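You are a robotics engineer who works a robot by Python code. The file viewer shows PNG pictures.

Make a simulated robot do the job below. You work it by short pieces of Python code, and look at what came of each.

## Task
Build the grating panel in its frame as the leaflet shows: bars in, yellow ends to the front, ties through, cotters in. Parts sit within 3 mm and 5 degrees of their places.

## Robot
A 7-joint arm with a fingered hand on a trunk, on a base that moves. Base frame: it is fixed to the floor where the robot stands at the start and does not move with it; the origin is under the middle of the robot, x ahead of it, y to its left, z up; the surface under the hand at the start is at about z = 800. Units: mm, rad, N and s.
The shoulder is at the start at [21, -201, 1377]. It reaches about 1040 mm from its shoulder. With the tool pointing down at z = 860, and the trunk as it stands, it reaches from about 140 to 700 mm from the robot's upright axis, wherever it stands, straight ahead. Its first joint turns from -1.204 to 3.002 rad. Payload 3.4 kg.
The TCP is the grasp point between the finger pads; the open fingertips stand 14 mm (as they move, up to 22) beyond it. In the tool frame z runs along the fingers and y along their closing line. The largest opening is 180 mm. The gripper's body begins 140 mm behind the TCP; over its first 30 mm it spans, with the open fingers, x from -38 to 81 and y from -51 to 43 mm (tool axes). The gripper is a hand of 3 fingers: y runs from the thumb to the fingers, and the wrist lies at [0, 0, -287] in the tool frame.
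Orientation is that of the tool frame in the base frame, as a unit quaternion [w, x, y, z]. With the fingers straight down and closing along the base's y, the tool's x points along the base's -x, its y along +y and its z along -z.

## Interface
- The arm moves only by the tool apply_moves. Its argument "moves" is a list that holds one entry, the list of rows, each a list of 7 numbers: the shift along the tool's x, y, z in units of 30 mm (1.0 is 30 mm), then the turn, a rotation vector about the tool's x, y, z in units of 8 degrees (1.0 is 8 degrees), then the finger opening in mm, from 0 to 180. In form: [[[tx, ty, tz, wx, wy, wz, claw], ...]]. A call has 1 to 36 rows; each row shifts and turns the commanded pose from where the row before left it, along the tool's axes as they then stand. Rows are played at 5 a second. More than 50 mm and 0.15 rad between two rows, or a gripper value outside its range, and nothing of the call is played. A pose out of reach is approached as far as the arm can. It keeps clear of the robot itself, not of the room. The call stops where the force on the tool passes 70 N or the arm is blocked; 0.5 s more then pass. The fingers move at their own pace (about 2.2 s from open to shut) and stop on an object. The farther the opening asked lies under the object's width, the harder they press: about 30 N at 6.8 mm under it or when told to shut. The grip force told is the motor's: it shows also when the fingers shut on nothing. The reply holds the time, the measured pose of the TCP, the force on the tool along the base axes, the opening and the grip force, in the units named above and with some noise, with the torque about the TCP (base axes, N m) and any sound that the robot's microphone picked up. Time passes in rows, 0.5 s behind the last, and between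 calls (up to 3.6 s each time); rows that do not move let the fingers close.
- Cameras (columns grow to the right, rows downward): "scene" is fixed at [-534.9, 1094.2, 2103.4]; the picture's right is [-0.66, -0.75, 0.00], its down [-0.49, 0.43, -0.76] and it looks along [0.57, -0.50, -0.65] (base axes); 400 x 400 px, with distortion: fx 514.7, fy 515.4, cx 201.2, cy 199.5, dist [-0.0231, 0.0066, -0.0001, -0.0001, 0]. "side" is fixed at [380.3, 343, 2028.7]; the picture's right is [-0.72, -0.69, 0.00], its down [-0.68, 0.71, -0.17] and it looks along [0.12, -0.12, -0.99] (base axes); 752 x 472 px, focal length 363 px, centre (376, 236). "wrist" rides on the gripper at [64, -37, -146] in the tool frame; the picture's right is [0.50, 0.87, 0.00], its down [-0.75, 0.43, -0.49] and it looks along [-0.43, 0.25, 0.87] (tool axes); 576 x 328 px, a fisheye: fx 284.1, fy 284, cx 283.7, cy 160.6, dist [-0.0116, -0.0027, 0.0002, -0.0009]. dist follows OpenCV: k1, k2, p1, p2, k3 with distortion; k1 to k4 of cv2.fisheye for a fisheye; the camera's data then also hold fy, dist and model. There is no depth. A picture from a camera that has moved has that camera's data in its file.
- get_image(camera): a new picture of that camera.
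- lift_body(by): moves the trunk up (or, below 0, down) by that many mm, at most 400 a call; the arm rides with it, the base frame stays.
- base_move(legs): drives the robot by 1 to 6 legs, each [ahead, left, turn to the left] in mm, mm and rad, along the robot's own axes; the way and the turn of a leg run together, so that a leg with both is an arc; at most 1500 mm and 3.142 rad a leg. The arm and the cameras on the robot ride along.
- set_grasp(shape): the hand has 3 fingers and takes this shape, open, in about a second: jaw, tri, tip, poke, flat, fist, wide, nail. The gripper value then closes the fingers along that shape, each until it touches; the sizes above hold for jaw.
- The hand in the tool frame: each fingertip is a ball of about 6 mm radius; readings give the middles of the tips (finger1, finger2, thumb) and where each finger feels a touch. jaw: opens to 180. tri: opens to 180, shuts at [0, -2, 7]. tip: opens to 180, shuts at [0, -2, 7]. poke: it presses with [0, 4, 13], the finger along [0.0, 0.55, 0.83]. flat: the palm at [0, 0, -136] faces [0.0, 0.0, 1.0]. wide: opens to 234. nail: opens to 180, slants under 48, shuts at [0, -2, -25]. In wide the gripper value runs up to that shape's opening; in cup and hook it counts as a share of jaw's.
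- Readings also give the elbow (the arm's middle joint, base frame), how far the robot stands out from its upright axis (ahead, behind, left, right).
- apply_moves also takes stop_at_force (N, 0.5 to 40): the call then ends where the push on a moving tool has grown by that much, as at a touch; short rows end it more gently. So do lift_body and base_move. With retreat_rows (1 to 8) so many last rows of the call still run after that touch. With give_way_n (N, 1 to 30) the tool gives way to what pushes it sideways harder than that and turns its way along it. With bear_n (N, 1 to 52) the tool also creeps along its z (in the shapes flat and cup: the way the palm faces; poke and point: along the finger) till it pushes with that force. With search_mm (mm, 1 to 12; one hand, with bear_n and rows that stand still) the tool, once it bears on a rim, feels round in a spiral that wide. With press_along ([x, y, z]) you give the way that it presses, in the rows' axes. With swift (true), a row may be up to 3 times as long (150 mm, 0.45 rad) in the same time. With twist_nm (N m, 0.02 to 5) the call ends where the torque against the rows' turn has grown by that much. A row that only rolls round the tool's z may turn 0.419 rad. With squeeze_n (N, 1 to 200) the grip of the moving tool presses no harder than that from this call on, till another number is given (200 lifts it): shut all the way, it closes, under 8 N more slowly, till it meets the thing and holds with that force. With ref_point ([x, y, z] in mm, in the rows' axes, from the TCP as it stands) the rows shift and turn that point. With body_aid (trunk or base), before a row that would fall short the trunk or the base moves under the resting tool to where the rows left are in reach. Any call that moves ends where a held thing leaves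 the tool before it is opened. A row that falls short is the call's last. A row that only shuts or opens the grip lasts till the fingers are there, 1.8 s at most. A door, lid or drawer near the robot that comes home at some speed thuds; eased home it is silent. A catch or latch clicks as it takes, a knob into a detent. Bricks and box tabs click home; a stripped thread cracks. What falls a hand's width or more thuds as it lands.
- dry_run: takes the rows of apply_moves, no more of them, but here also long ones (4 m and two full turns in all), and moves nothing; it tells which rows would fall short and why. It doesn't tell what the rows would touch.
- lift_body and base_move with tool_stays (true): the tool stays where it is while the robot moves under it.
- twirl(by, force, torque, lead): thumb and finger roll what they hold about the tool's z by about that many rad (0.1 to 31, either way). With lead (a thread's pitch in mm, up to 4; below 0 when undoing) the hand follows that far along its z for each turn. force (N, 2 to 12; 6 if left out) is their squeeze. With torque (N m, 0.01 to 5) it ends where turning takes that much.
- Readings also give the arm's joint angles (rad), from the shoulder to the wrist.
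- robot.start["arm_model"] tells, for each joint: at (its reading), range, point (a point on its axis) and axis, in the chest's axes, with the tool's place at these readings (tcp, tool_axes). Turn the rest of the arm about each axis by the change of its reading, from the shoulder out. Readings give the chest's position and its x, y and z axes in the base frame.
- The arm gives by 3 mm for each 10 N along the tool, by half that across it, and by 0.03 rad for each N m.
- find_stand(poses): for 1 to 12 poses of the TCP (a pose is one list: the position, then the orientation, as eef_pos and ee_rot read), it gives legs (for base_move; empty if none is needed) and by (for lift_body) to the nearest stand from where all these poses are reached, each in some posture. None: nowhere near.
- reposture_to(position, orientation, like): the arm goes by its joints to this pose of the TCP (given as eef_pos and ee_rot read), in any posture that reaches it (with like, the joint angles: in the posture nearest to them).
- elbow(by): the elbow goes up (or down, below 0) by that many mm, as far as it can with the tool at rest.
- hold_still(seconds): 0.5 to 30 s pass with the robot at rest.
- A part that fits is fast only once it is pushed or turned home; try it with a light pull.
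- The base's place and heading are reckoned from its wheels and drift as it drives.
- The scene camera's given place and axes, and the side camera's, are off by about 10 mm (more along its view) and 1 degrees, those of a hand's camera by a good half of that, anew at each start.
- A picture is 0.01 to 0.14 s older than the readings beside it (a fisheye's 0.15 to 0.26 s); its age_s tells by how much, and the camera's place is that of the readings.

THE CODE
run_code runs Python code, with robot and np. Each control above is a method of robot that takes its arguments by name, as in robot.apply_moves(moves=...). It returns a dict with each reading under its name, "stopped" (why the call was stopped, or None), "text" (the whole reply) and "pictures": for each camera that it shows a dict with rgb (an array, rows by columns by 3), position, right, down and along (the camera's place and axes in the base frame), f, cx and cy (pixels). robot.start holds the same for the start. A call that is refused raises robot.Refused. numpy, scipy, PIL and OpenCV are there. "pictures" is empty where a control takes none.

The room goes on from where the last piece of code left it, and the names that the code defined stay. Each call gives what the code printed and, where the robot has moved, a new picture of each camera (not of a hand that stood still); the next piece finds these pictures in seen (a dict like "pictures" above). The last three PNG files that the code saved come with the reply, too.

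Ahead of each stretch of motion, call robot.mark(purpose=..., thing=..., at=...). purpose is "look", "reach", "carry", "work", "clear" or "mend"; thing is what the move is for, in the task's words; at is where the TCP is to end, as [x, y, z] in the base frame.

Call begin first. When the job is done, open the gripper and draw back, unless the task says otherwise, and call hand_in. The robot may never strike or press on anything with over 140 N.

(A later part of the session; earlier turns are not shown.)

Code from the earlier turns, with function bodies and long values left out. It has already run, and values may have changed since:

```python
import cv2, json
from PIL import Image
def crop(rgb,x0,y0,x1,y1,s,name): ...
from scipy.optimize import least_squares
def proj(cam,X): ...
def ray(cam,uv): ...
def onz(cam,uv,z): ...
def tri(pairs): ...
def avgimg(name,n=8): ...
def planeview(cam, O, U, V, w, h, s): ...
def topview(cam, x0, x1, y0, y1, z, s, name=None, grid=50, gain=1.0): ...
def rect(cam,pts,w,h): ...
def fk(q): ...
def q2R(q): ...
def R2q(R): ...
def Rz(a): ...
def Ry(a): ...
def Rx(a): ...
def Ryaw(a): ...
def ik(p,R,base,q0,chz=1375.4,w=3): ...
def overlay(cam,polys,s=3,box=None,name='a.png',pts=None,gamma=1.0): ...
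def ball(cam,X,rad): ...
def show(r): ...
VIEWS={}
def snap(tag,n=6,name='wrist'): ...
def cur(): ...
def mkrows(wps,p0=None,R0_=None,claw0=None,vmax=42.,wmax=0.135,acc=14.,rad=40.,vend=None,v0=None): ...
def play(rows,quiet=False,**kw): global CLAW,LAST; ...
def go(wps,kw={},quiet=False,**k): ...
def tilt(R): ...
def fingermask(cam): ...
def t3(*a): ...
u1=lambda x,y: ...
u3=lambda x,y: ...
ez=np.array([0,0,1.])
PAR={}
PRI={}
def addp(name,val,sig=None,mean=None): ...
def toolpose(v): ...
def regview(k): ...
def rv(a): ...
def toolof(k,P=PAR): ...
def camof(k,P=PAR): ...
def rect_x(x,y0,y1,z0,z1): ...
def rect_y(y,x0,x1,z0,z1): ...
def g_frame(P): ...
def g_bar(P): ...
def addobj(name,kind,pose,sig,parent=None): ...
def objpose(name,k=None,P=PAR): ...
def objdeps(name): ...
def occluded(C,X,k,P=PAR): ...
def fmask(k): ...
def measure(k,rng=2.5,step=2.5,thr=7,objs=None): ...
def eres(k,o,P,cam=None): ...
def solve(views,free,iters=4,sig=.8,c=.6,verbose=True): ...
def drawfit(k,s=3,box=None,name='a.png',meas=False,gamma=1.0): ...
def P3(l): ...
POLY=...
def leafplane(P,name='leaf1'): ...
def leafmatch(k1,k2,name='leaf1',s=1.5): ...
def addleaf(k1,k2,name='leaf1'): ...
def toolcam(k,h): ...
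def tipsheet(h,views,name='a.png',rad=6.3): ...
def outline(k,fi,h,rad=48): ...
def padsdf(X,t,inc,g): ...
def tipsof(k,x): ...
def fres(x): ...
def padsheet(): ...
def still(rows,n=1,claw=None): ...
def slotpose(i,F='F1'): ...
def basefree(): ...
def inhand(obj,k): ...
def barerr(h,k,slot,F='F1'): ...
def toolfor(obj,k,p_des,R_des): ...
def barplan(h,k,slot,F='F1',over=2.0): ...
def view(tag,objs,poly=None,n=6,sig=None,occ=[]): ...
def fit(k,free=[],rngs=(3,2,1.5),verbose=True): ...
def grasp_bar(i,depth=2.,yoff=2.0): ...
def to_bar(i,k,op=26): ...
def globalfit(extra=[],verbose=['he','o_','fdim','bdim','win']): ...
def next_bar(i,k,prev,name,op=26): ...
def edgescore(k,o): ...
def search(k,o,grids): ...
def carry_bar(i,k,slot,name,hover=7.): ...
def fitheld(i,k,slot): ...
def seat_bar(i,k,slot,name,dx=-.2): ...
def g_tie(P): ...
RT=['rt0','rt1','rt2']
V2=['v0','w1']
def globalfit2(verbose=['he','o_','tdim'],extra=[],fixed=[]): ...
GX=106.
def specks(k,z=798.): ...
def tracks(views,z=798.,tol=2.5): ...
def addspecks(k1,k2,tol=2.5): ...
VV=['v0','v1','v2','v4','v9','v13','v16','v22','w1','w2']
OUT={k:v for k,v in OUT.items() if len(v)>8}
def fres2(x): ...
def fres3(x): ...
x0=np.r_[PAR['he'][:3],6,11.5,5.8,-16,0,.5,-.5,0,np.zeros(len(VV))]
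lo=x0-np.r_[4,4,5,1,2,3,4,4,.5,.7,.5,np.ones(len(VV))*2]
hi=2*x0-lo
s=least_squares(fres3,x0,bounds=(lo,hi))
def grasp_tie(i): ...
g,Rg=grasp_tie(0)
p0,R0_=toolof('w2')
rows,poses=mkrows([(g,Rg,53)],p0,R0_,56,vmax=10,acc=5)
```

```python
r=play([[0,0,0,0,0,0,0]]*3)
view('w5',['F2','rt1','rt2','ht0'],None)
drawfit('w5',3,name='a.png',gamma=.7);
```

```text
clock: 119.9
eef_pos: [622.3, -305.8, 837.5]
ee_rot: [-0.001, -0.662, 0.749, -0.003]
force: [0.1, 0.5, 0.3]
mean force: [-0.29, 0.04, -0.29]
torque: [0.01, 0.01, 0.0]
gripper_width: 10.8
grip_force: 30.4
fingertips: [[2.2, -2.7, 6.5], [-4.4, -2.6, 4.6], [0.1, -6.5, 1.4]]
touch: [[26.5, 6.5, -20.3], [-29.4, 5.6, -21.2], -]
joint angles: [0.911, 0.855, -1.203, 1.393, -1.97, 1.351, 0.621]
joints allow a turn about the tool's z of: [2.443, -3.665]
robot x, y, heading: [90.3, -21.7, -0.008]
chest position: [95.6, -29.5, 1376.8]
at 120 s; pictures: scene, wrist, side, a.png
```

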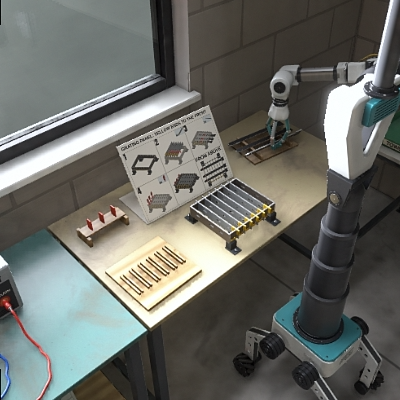

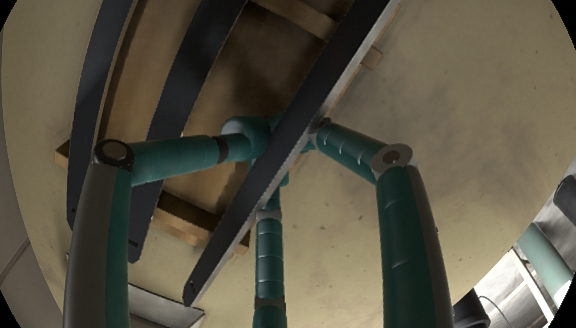

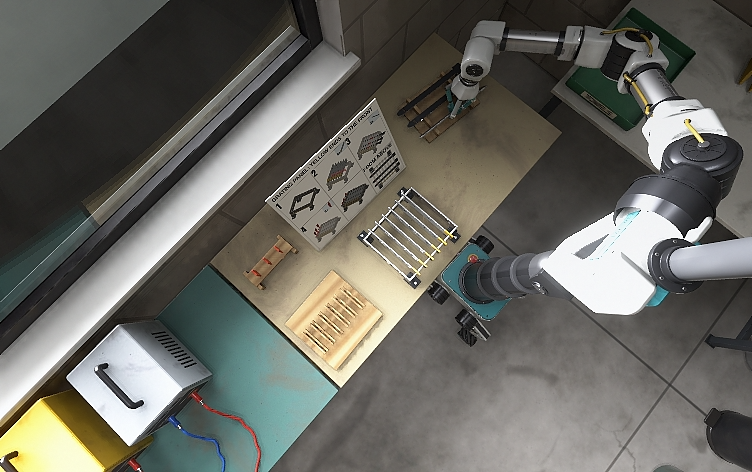

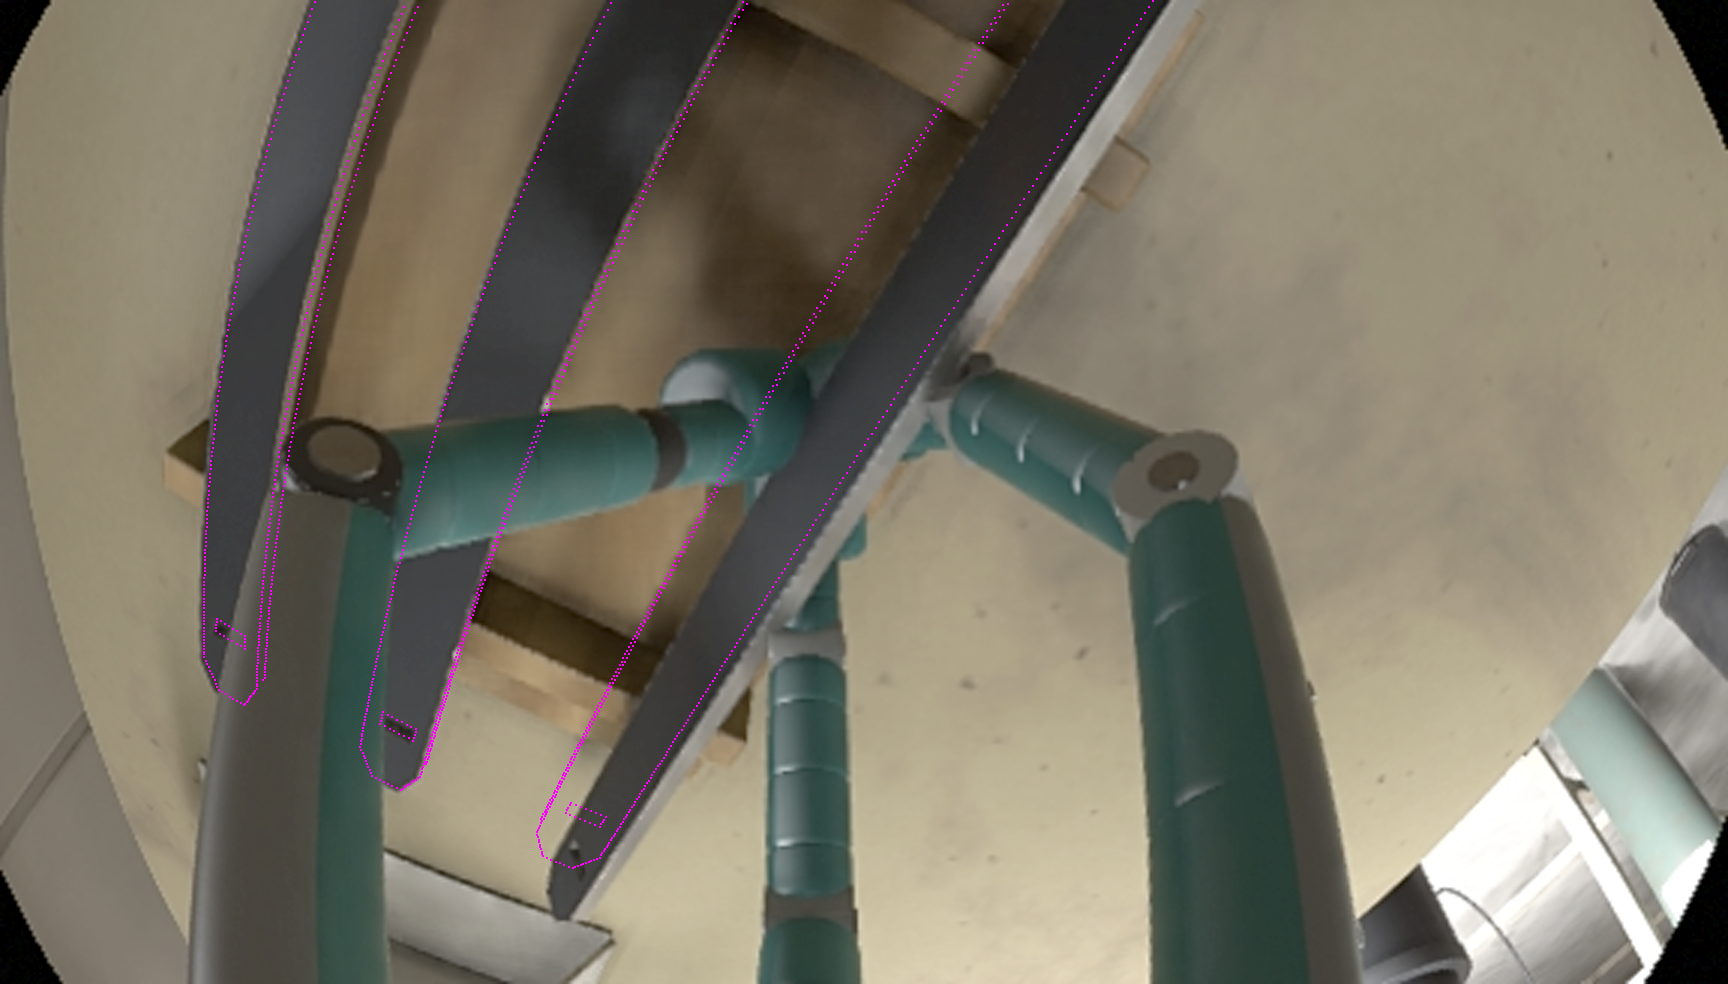

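```python
robot.mark(purpose='mend',thing='first tie',at=g.tolist())
r=robot.hold_still(seconds=0.5); LAST=r; show(r)
view('w6',['F2','rt1','rt2'],None)
sd=avgimg('side',6); sc=avgimg('scene',6)
a=cv2.resize(sd['rgb'][55:155,390:500],None,fx=8,fy=8,interpolation=cv2.INTER_CUBIC); b=cv2.resize(sc['rgb'][90:190,215:325],None,fx=8,fy=8,interpolation=cv2.INTER_CUBIC)
Image.fromarray((255*(np.hstack([a,b])/255.)**.7).astype(np.uint8)).save('b.png')
drawfit('w6',3,name='a.png',gamma=.7);
```

```text
clock: 120.4
eef_pos: [622.3, -305.9, 837.7]
ee_rot: [-0.001, -0.662, 0.749, -0.003]
force: [-0.1, -0.3, 0.0]
mean force: [0.44, -0.07, -0.22]
torque: [0.02, 0.03, -0.02]
gripper_width: 10.8
grip_force: 29.9
fingertips: [[2.2, -2.7, 6.5], [-4.4, -2.6, 4.6], [0.1, -6.5, 1.4]]
touch: [[26.6, 5.3, -21.7], [-28.7, 6.1, -21.0], -]
joint angles: [0.913, 0.855, -1.201, 1.393, -1.97, 1.353, 0.62]
robot x, y, heading: [90.3, -21.7, -0.008]
chest position: [95.6, -29.5, 1376.8]
at 120 s; pictures: scene, wrist, side, b.png, a.png
```

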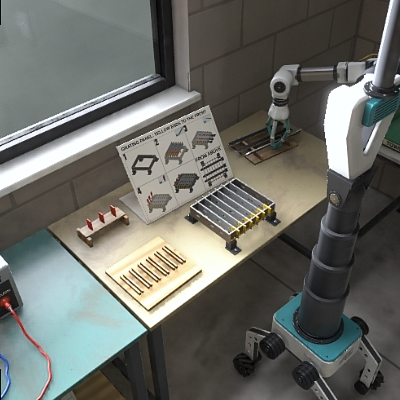

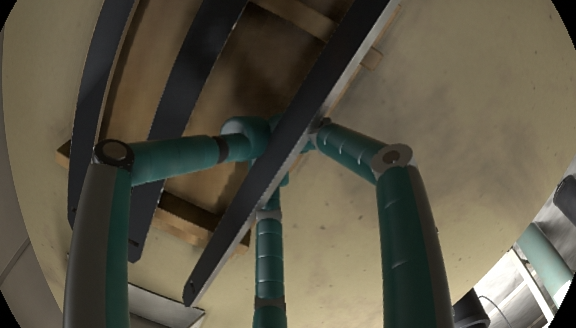

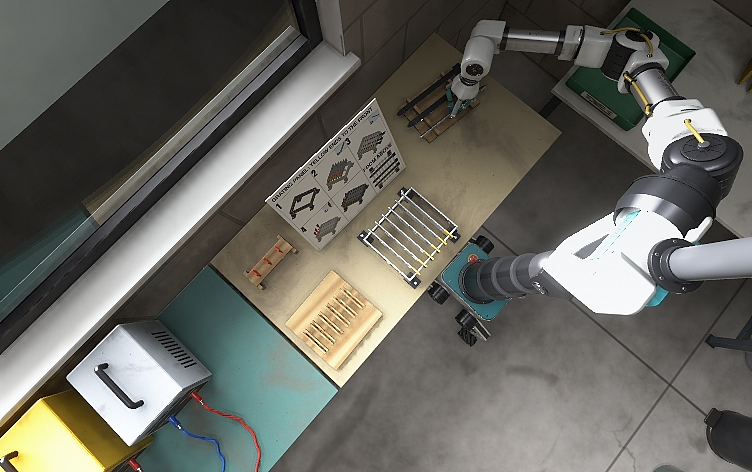

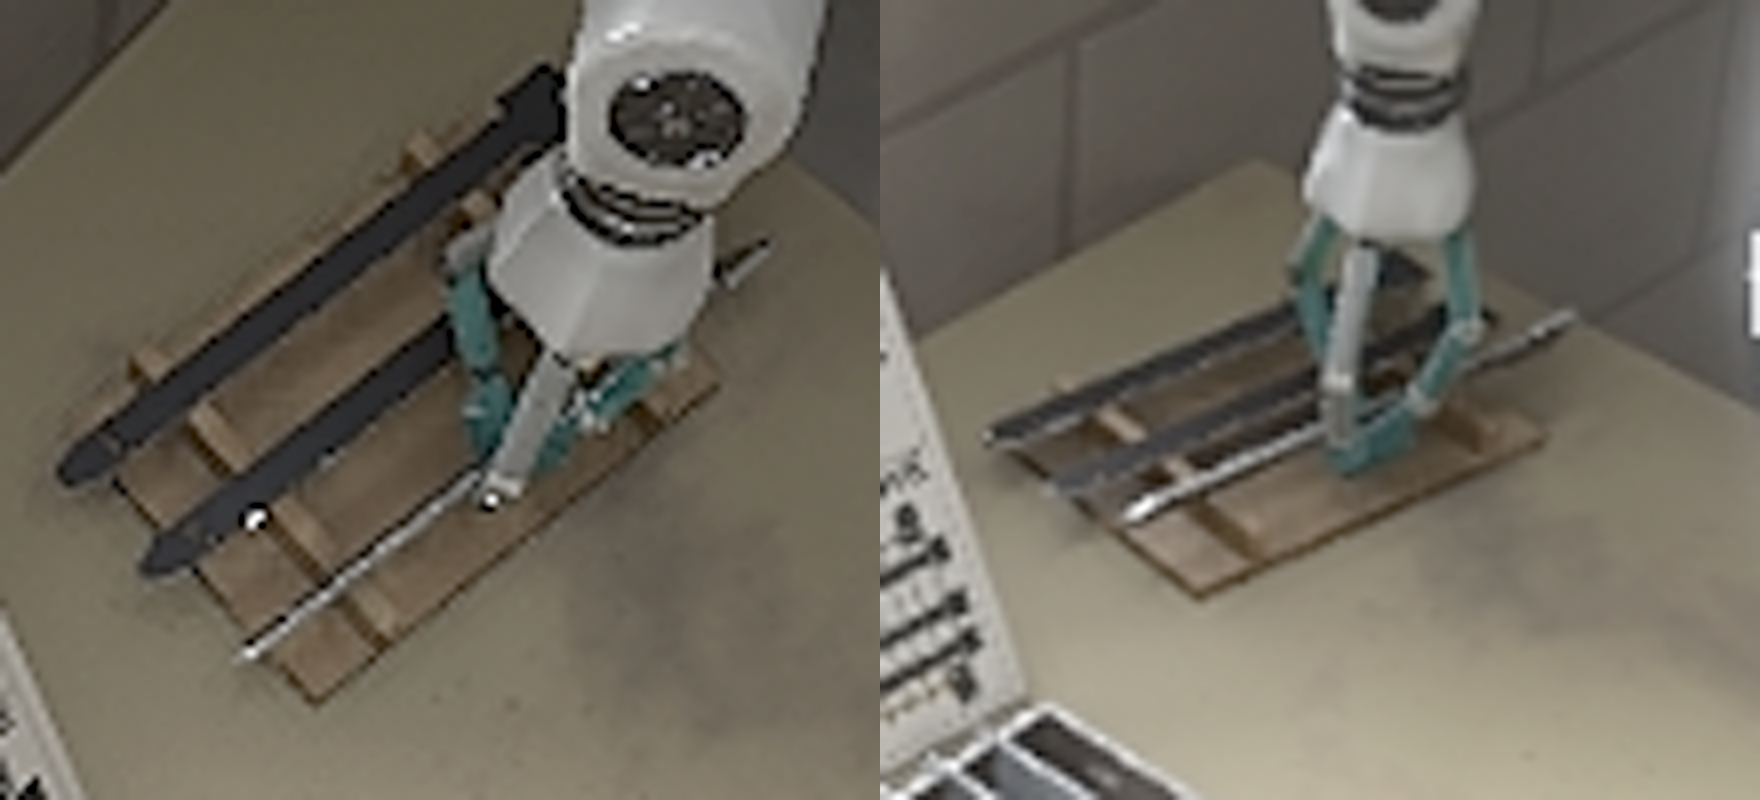

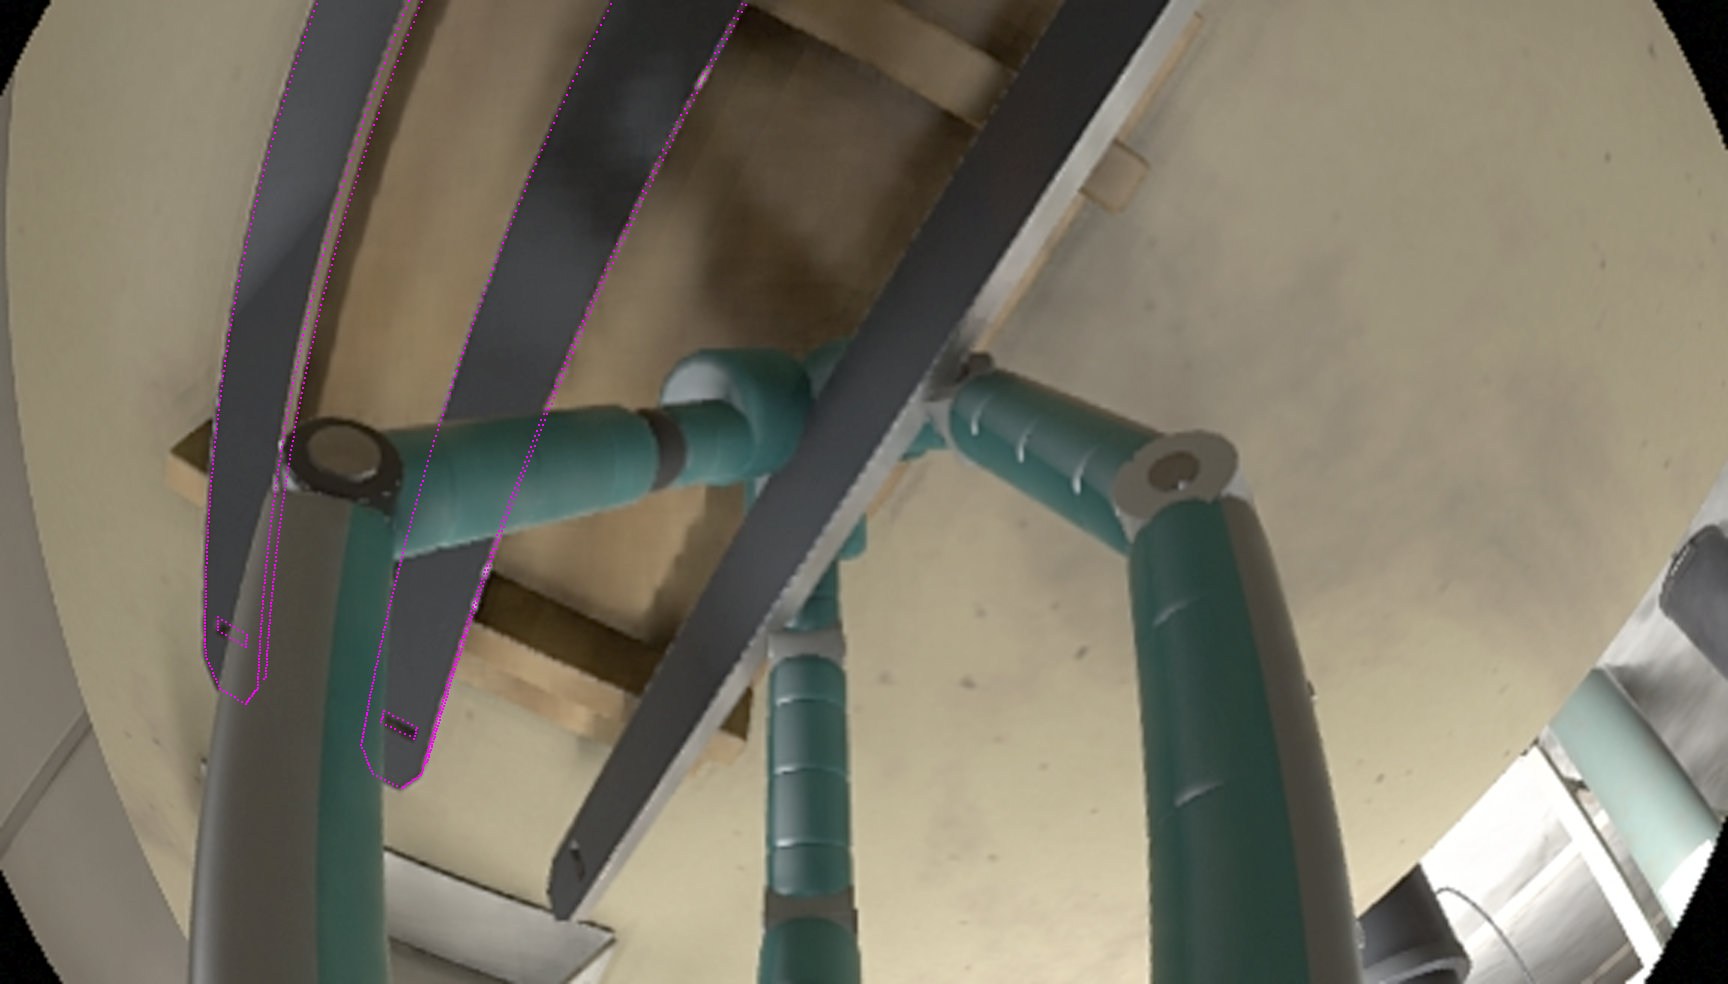

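```python
fit('w6',verbose=True)
c=camof('w6'); print(inhand('rt1','w6'))
addobj('x0','tie',[-106.5,2,12,0,0,60],[2,10,10,5,5,30],'tool'); VIEWS['w6']['objs'].append('x0')
# hand-picked points: tip end corners, slot centre, edges
def tiept(P,x,y,z):
    p,R=objpose('x0','w6',P); return p+R@np.array([x,y,z])
def edgeres(P,y,z,uv):
    a,b=tiept(P,0,y,z),tiept(P,250,y,z); d=ray(camof('w6',P),uv); C=camof('w6',P)['position']; n=np.cross(a-C,b-C); n/=np.linalg.norm(n); return d@n*284
def f6(q):
    PAR['o_x0'][:]=q; P=PAR; c=camof('w6')
    r=[edgeres(P,-10,2.5,[u3(1060,0),u3(848,342),u3(680,628),u3(552,858)]),edgeres(P,10,2.5,[u3(1168,0),u3(975,300),u3(800,560),u3(600,860)]),edgeres(P,10,-2.5,[u3(1198,8),u3(1000,300),u3(760,652),u3(620,858)]),
       (proj(c,tiept(P,238,0,2.5))[0]-u3(578,860)),(proj(c,tiept(P,269,0,1.5))[0]-u3(560,910))*.5,[(q[0]+106.5)/2]]
    return np.concatenate(r)
s=least_squares(f6,PAR['o_x0'].copy()); print(s.x,s.fun); PAR['o_x0'][:]=s.x
for x in(-29,20,106,190,269): print(x,tiept(PAR,x,-10,0),tiept(PAR,x,10,0))
drawfit('w6',3,name='a.png',gamma=.7);
```

```text
n 109 median|r| 0.161
  pose_w6 [-0.12 -0.06 -0.87 -0.03  0.11 -0.02] +- [0.18 0.55 0.39 0.12 0.13 0.09]
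[-106.37  -61.     -6.9     0.05   -0.27    0.07]
[-105.91   -2.93   18.48    0.52    1.75   65.35] [ 0.48 -0.09 -0.19 -0.34 -0.18 -1.28 -0.04  0.88 -0.37  0.81  1.36  0.9  -0.9  -0.66 -1.36 -1.2   0.3 ]
-29 [ 613.02 -441.08  847.77] [ 604.78 -439.48  865.92]
20 [ 618.64 -392.43  846.04] [ 610.4  -390.84  864.2 ]
106 [ 628.5  -307.05  843.02] [ 620.26 -305.46  861.17]
190 [ 638.14 -223.66  840.06] [ 629.9  -222.07  858.21]
269 [ 647.2  -145.23  837.28] [ 638.96 -143.64  855.43]
at 120 s; pictures: a.png
```

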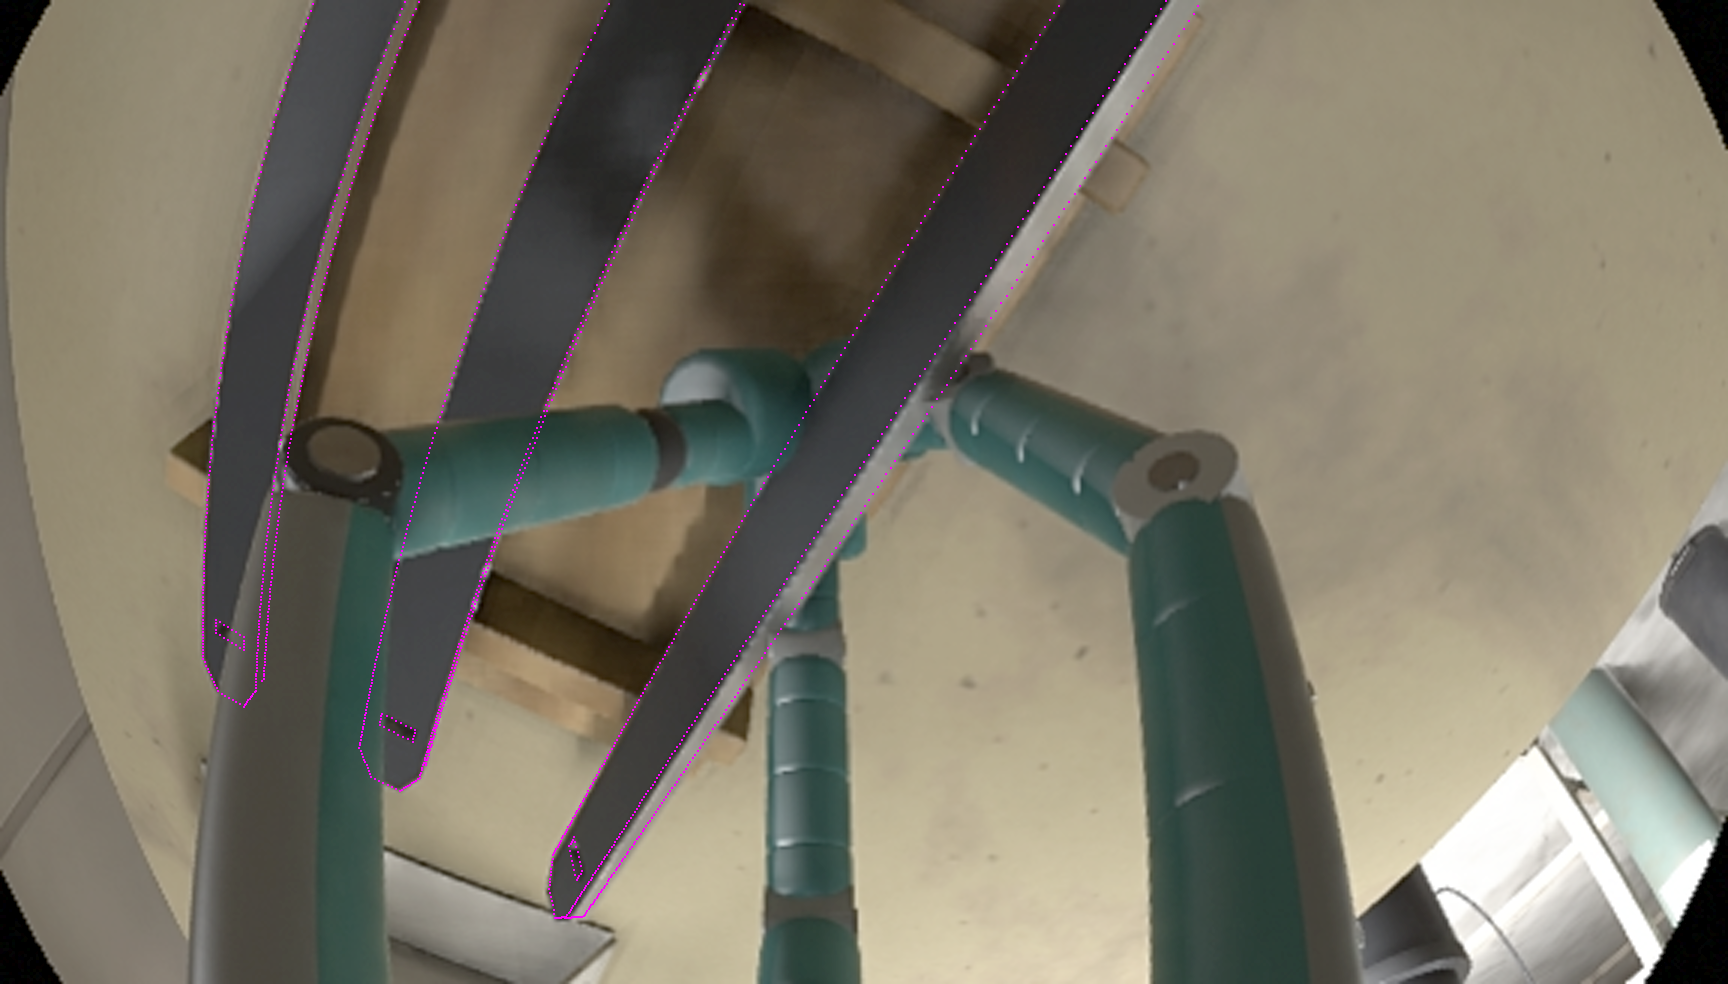

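```python
p0,R0_=toolof('w6'); Rg=Ryaw(83.0); yv=Rg[:,1]
a=p0-11*ez-4*yv; b=a+8*yv
rows1,_=mkrows([(a,Rg,0)],p0,R0_,0,vmax=4.5,acc=3)
rows2=[[0,8/8/30,0,0,0,0,w] for w in np.linspace(16,60,8)]
robot.mark(purpose='mend',thing='first tie',at=b.tolist())
r=play(rows1+still(rows2,2)); print(r['stopped'])
view('w7',['F2','rt1','rt2'],36); fit('w7')
addobj('rt0b','tie',PAR['o_rt0']+[-4,0,0,0,0,0],[20,20,20,10,.15,.3]); VIEWS['w7']['objs'].append('rt0b')
drawfit('w7',3,name='a.png',gamma=.7);
```

```text
clock: 126.1
eef_pos: [619.0, -305.6, 826.7]
ee_rot: [-0.001, -0.662, 0.749, -0.003]
force: [0.2, -0.2, 0.2]
mean force: [-0.24, -0.04, 0.02]
torque: [0.01, 0.01, 0.03]
gripper_width: 59.0
grip_force: 0.1
fingertips: [[31.0, 17.1, 8.4], [-31.0, 18.2, 8.8], [0.2, -35.8, 5.8]]
joint angles: [0.897, 0.852, -1.206, 1.384, -1.977, 1.333, 0.62]
joints allow a turn about the tool's z of: [2.443, -3.665]
robot x, y, heading: [90.3, -21.7, -0.008]
chest position: [95.2, -29.3, 1376.8]
None
n 90 median|r| 0.131
  pose_w7 [ 0.14  0.1  -0.49  0.02  0.07 -0.01] +- [0.19 0.54 0.38 0.12 0.13 0.08]
at 126 s; pictures: scene, wrist, side, a.png
```

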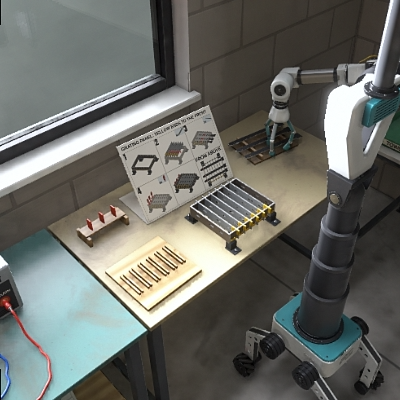

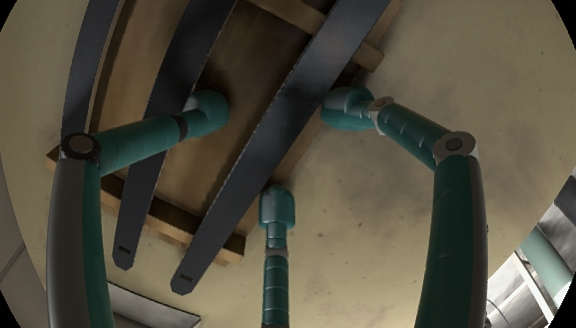

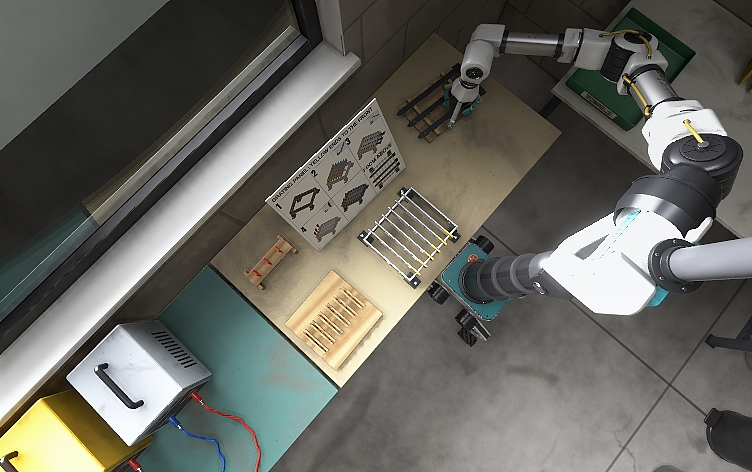

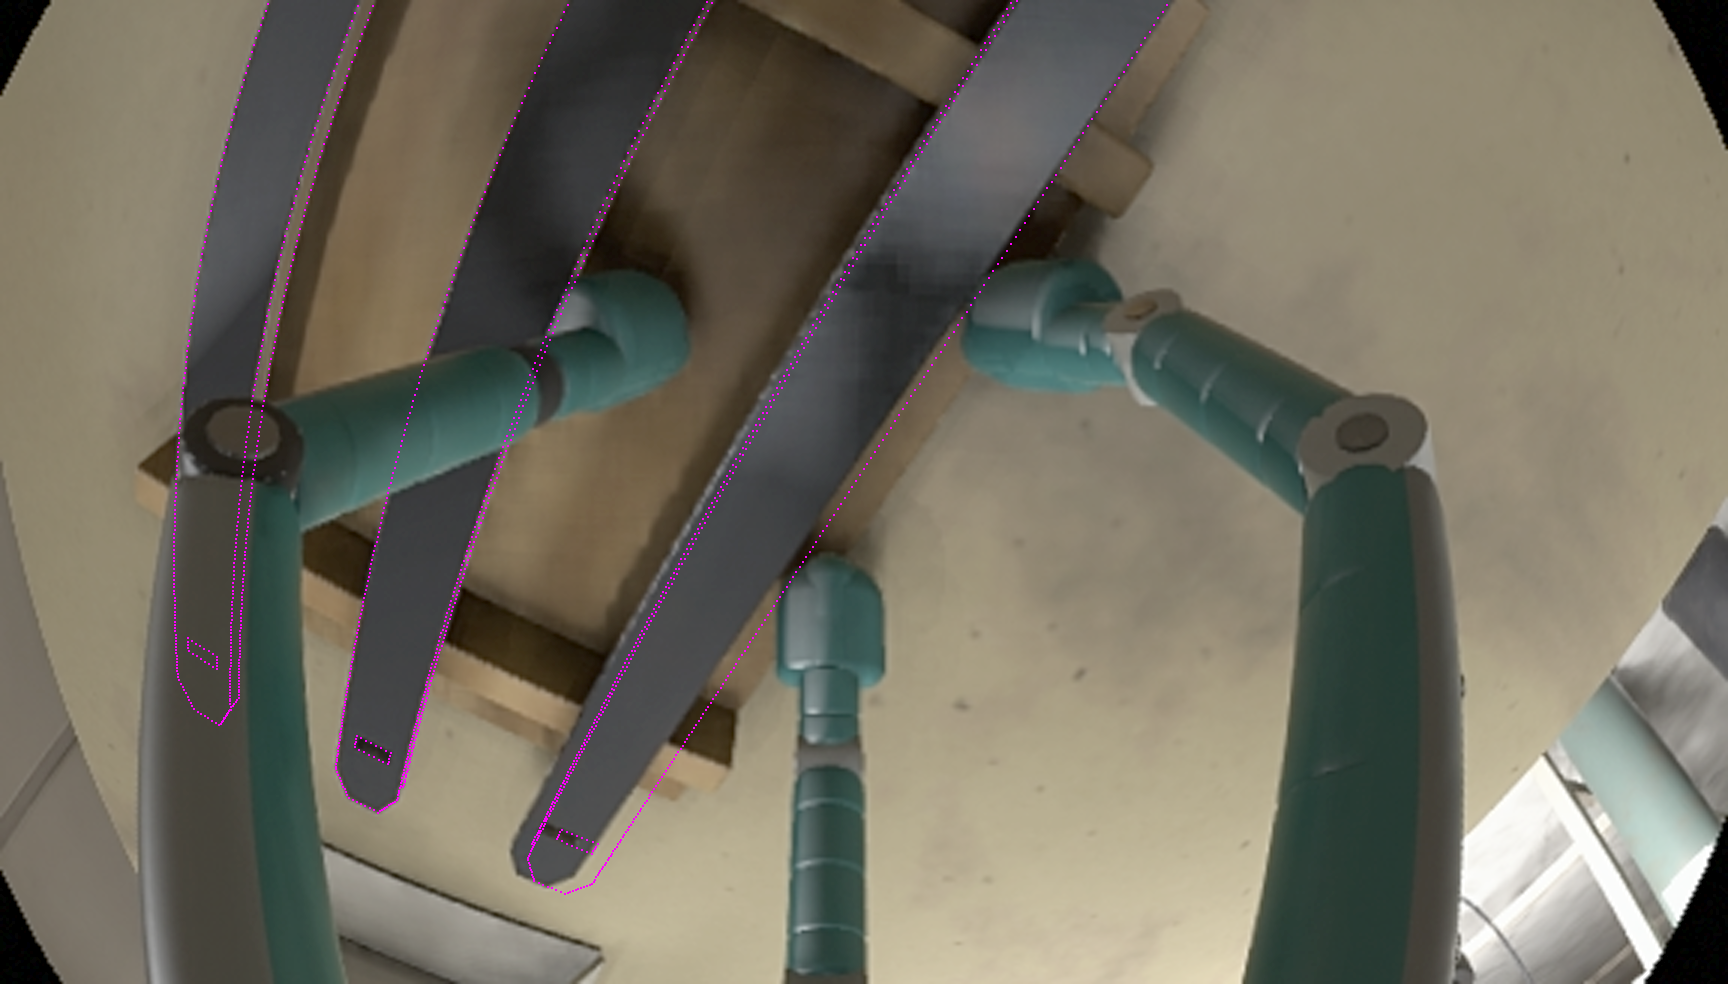

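```python
PRI['o_rt0b'][0][2]=PAR['o_rt1'][2]; PRI['o_rt0b'][1][2]=.1
search('w7','rt0b',{0:np.arange(-3,3.1,.75),3:np.arange(-3,1.1,.4)}); search('w7','rt0b',{1:np.arange(-5,5.1,1),0:[-.5,0,.5]})
fit('w7',['o_rt0b'],rngs=(2,1.5,1.5)); print(inhand('rt0b','w7'))
def grasp_tie(o,yoff=6.,zoff=8.2):
    p,R=objpose(o); Rg=Ryaw(PAR['o_'+o][3]); return p+R[:,0]*GX+Rg[:,1]*yoff+ez*zoff,Rg
g,Rg=grasp_tie('rt0b'); p0,R0_=toolof('w7'); print(g,p0)
drawfit('w7',3,name='b.png',gamma=.7);
rows,_=mkrows([(g,Rg,50)],p0,R0_,60,vmax=5,acc=3,wmax=.02)
robot.mark(purpose='mend',thing='first tie',at=g.tolist())
r=play(still(rows,2))
view('w8',['F2','rt1','rt2','rt0b'],36); fit('w8'); print(inhand('rt0b','w8'))
drawfit('w8',3,name='a.png',gamma=.7);
```

```text
search (np.float64(1077.1547949476956), array([ 609.79, -412.42,  830.53,   81.64,    0.02,    0.06])) median 457.39871977830205
search (np.float64(1101.2541423592047), array([ 610.29, -411.42,  830.53,   81.64,    0.02,    0.06])) median 1006.503977400464
n 158 median|r| 0.144
  pose_w7 [ 0.17  0.18 -0.58  0.01  0.05 -0.01] +- [0.18 0.54 0.36 0.12 0.13 0.08]
  o_rt0b [ 610.12 -412.58  830.54   81.72   -0.02    0.11] +- [0.4  1.16 0.1  0.12 0.14 0.3 ]
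n 158 median|r| 0.144
  pose_w7 [ 0.17  0.18 -0.58  0.01  0.05 -0.01] +- [0.18 0.54 0.36 0.12 0.13 0.08]
  o_rt0b [ 610.13 -412.59  830.54   81.73   -0.02    0.11] +- [0.4  1.16 0.1  0.12 0.14 0.3 ]
[-106.72   -4.07    4.01   -1.19   -0.21    0.27]
[ 619.45 -306.83  838.77] [ 619.25 -306.19  826.16]
clock: 127.4
eef_pos: [618.2, -306.8, 838.6]
ee_rot: [0.0, -0.656, 0.755, 0.002]
force: [-0.3, 0.3, -0.9]
mean force: [0.53, 0.23, -0.31]
torque: [-0.03, 0.01, -0.02]
gripper_width: 48.8
grip_force: 0.0
fingertips: [[26.3, 16.1, 7.1], [-27.5, 15.9, 6.9], [-0.2, -31.2, 7.9]]
joint angles: [0.908, 0.862, -1.196, 1.4, -1.96, 1.354, 0.632]
joints allow a turn about the tool's z of: [2.443, -3.665]
robot x, y, heading: [90.3, -21.7, -0.008]
chest position: [95.2, -29.3, 1376.8]
n 157 median|r| 0.14
  pose_w8 [ 0.37 -0.05 -0.61  0.01  0.03  0.03] +- [0.1  0.45 0.23 0.1  0.12 0.05]
[-106.57   -6.03   -7.02   -0.25    0.17   -0.06]
at 127 s; pictures: scene, wrist, side, b.png, a.png
```

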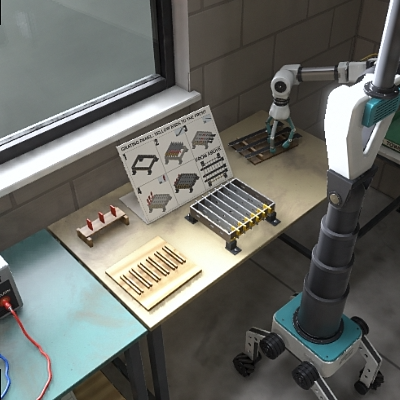

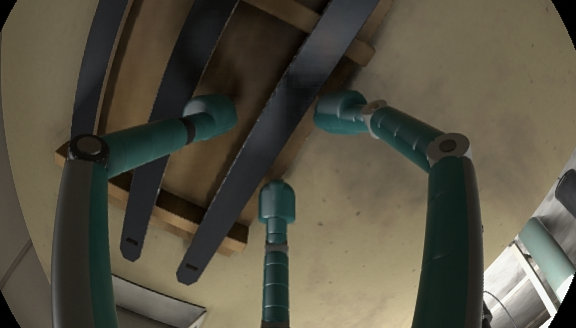

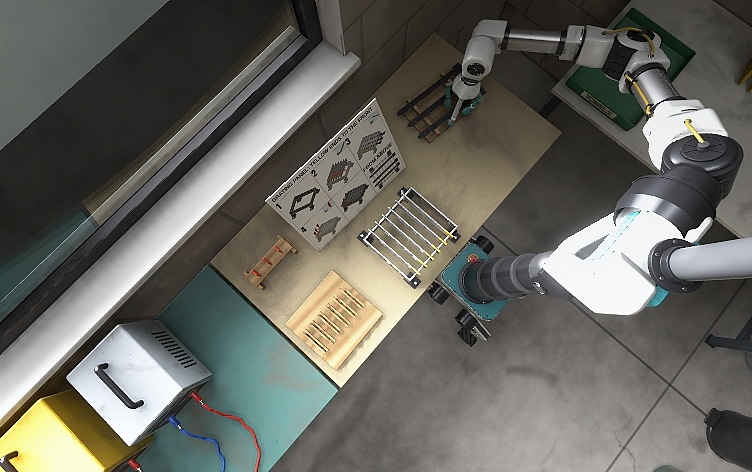

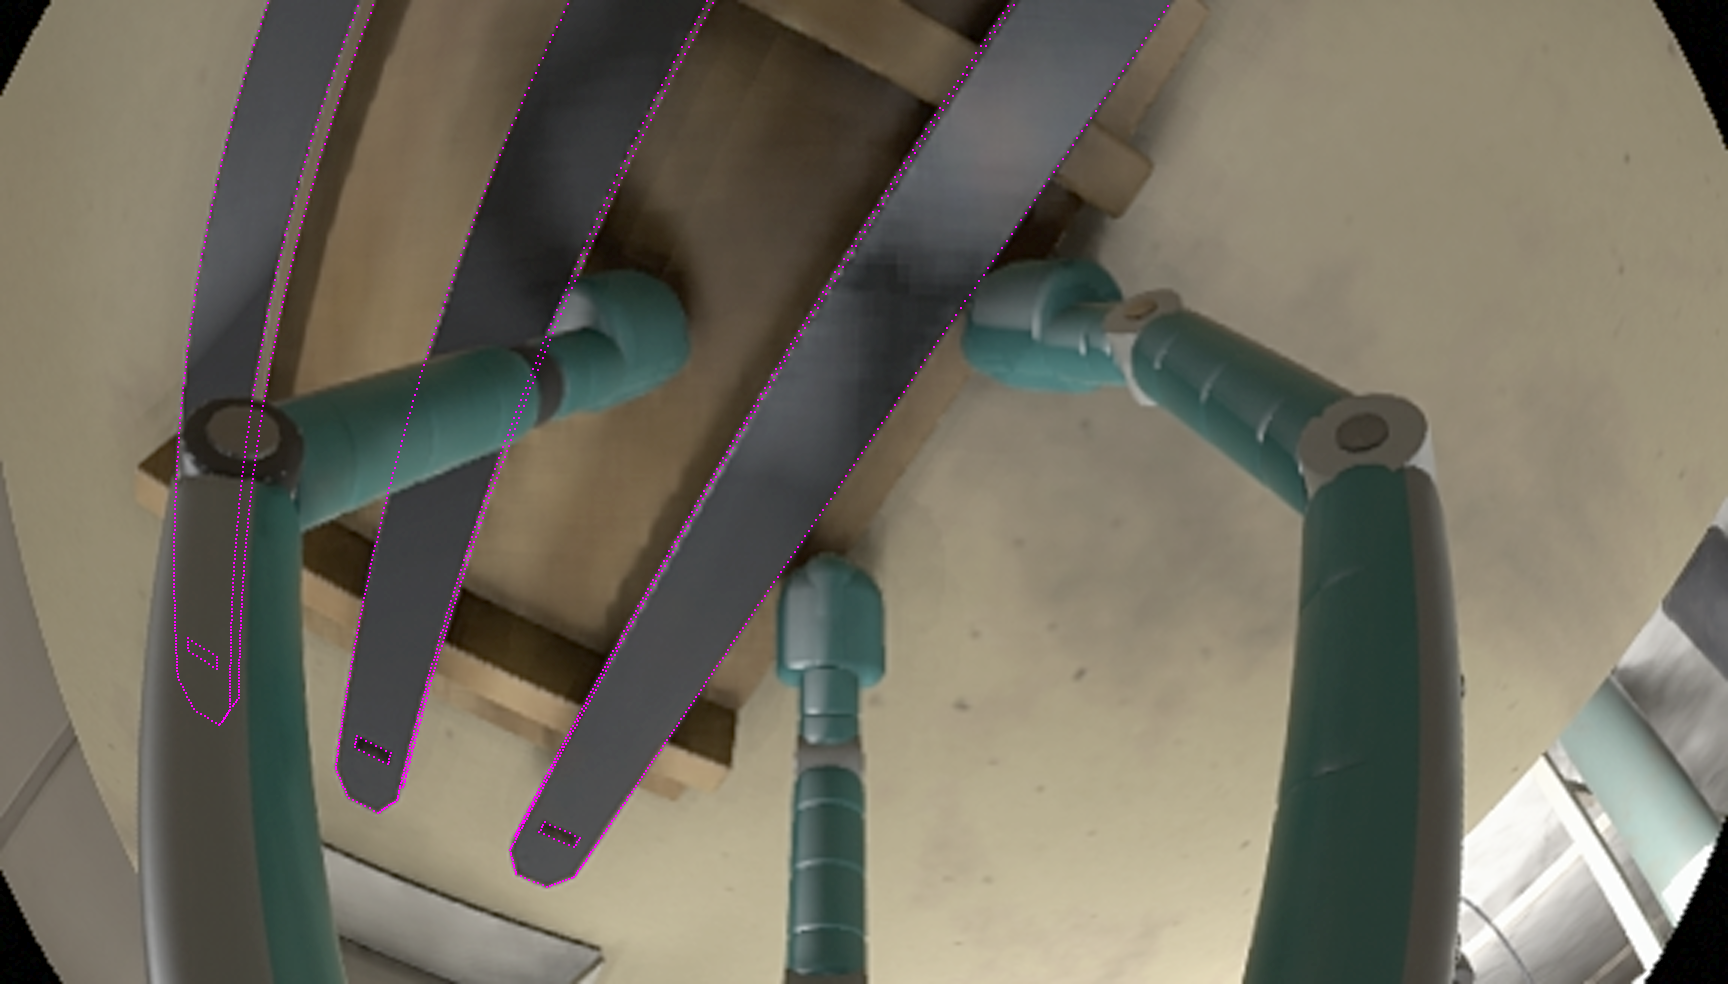

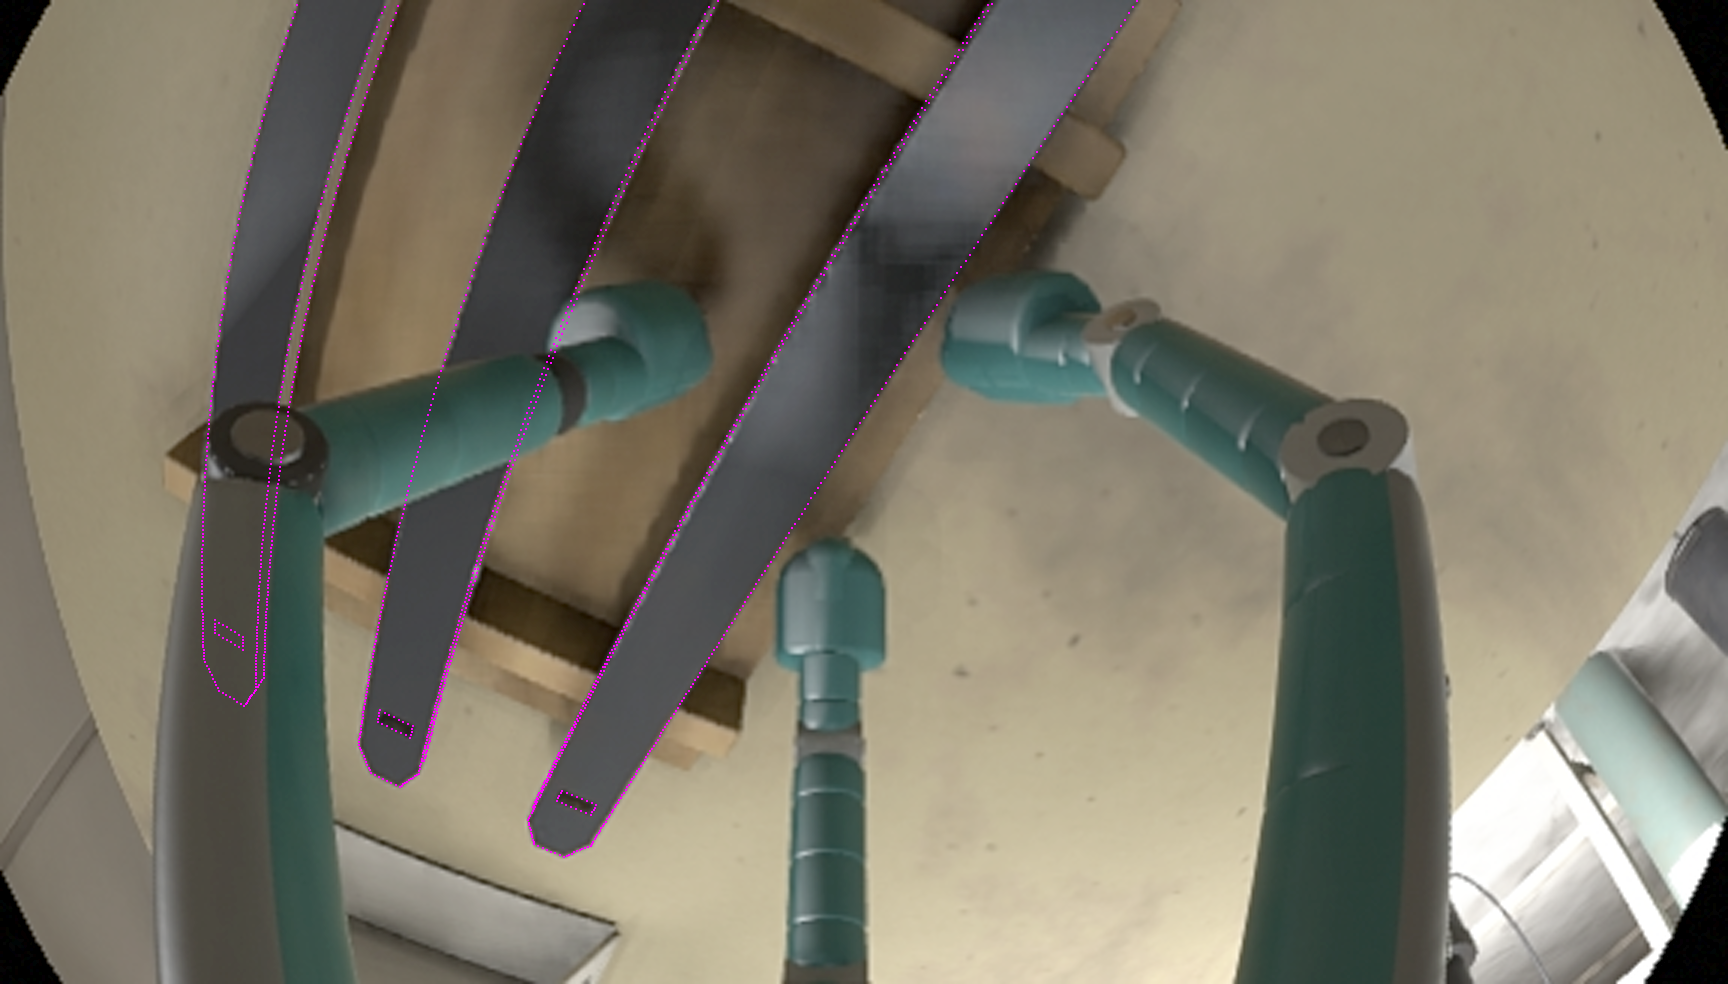

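```python
PAR['o_ht0'][:]=[-106.6,-8.6,-6.5,0,0,0]; PRI['o_ht0'][0][:]=PAR['o_ht0']; PRI['o_ht0'][1][:]=[.7,3,3,3,2,8]
VIEWS['w4']['polys']=POLY[30]; VIEWS['w4'].pop('mask',None)
for k in('w4','w6','w7','w8'):
    addspecks(k,'w3')
    fit(k,['o_ht0'] if k=='w4' else [],rngs=(2,1.5),verbose=True); print(k,'tie plane below TCP',toolof(k)[0][2]-PAR['o_rt1'][2])
tipsheet(PAR['he'],['w4','w8'],rad=6.5)
```

```text
specks w4 w3 50 0.26
n 144 median|r| 0.164
  pose_w4 [-0.03 -0.37  0.15  0.05 -0.05  0.04] +- [0.09 0.12 0.1  0.04 0.04 0.03]
  o_ht0 [-106.78   -8.86   -5.25    0.15    0.01    2.48] +- [0.67 0.44 1.9  0.12 0.45 2.81]
w4 tie plane below TCP 5.496884490246771
specks w6 w3 41 0.19
n 211 median|r| 0.366
  pose_w6 [ 0.05 -0.16 -1.43  0.11  0.    0.01] +- [0.09 0.13 0.1  0.04 0.04 0.03]
w6 tie plane below TCP 5.755272709678934
specks w7 w3 54 0.21
n 158 median|r| 0.125
  pose_w7 [ 0.2   0.24 -0.74  0.06 -0.01 -0.01] +- [0.06 0.11 0.08 0.04 0.03 0.03]
w7 tie plane below TCP -4.536150561800241
specks w8 w3 54 0.21
n 157 median|r| 0.139
  pose_w8 [ 0.4  -0.14 -0.73  0.08  0.01  0.05] +- [0.06 0.13 0.09 0.04 0.04 0.03]
w8 tie plane below TCP 7.286628184140568
at 127 s; pictures: a.png
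```

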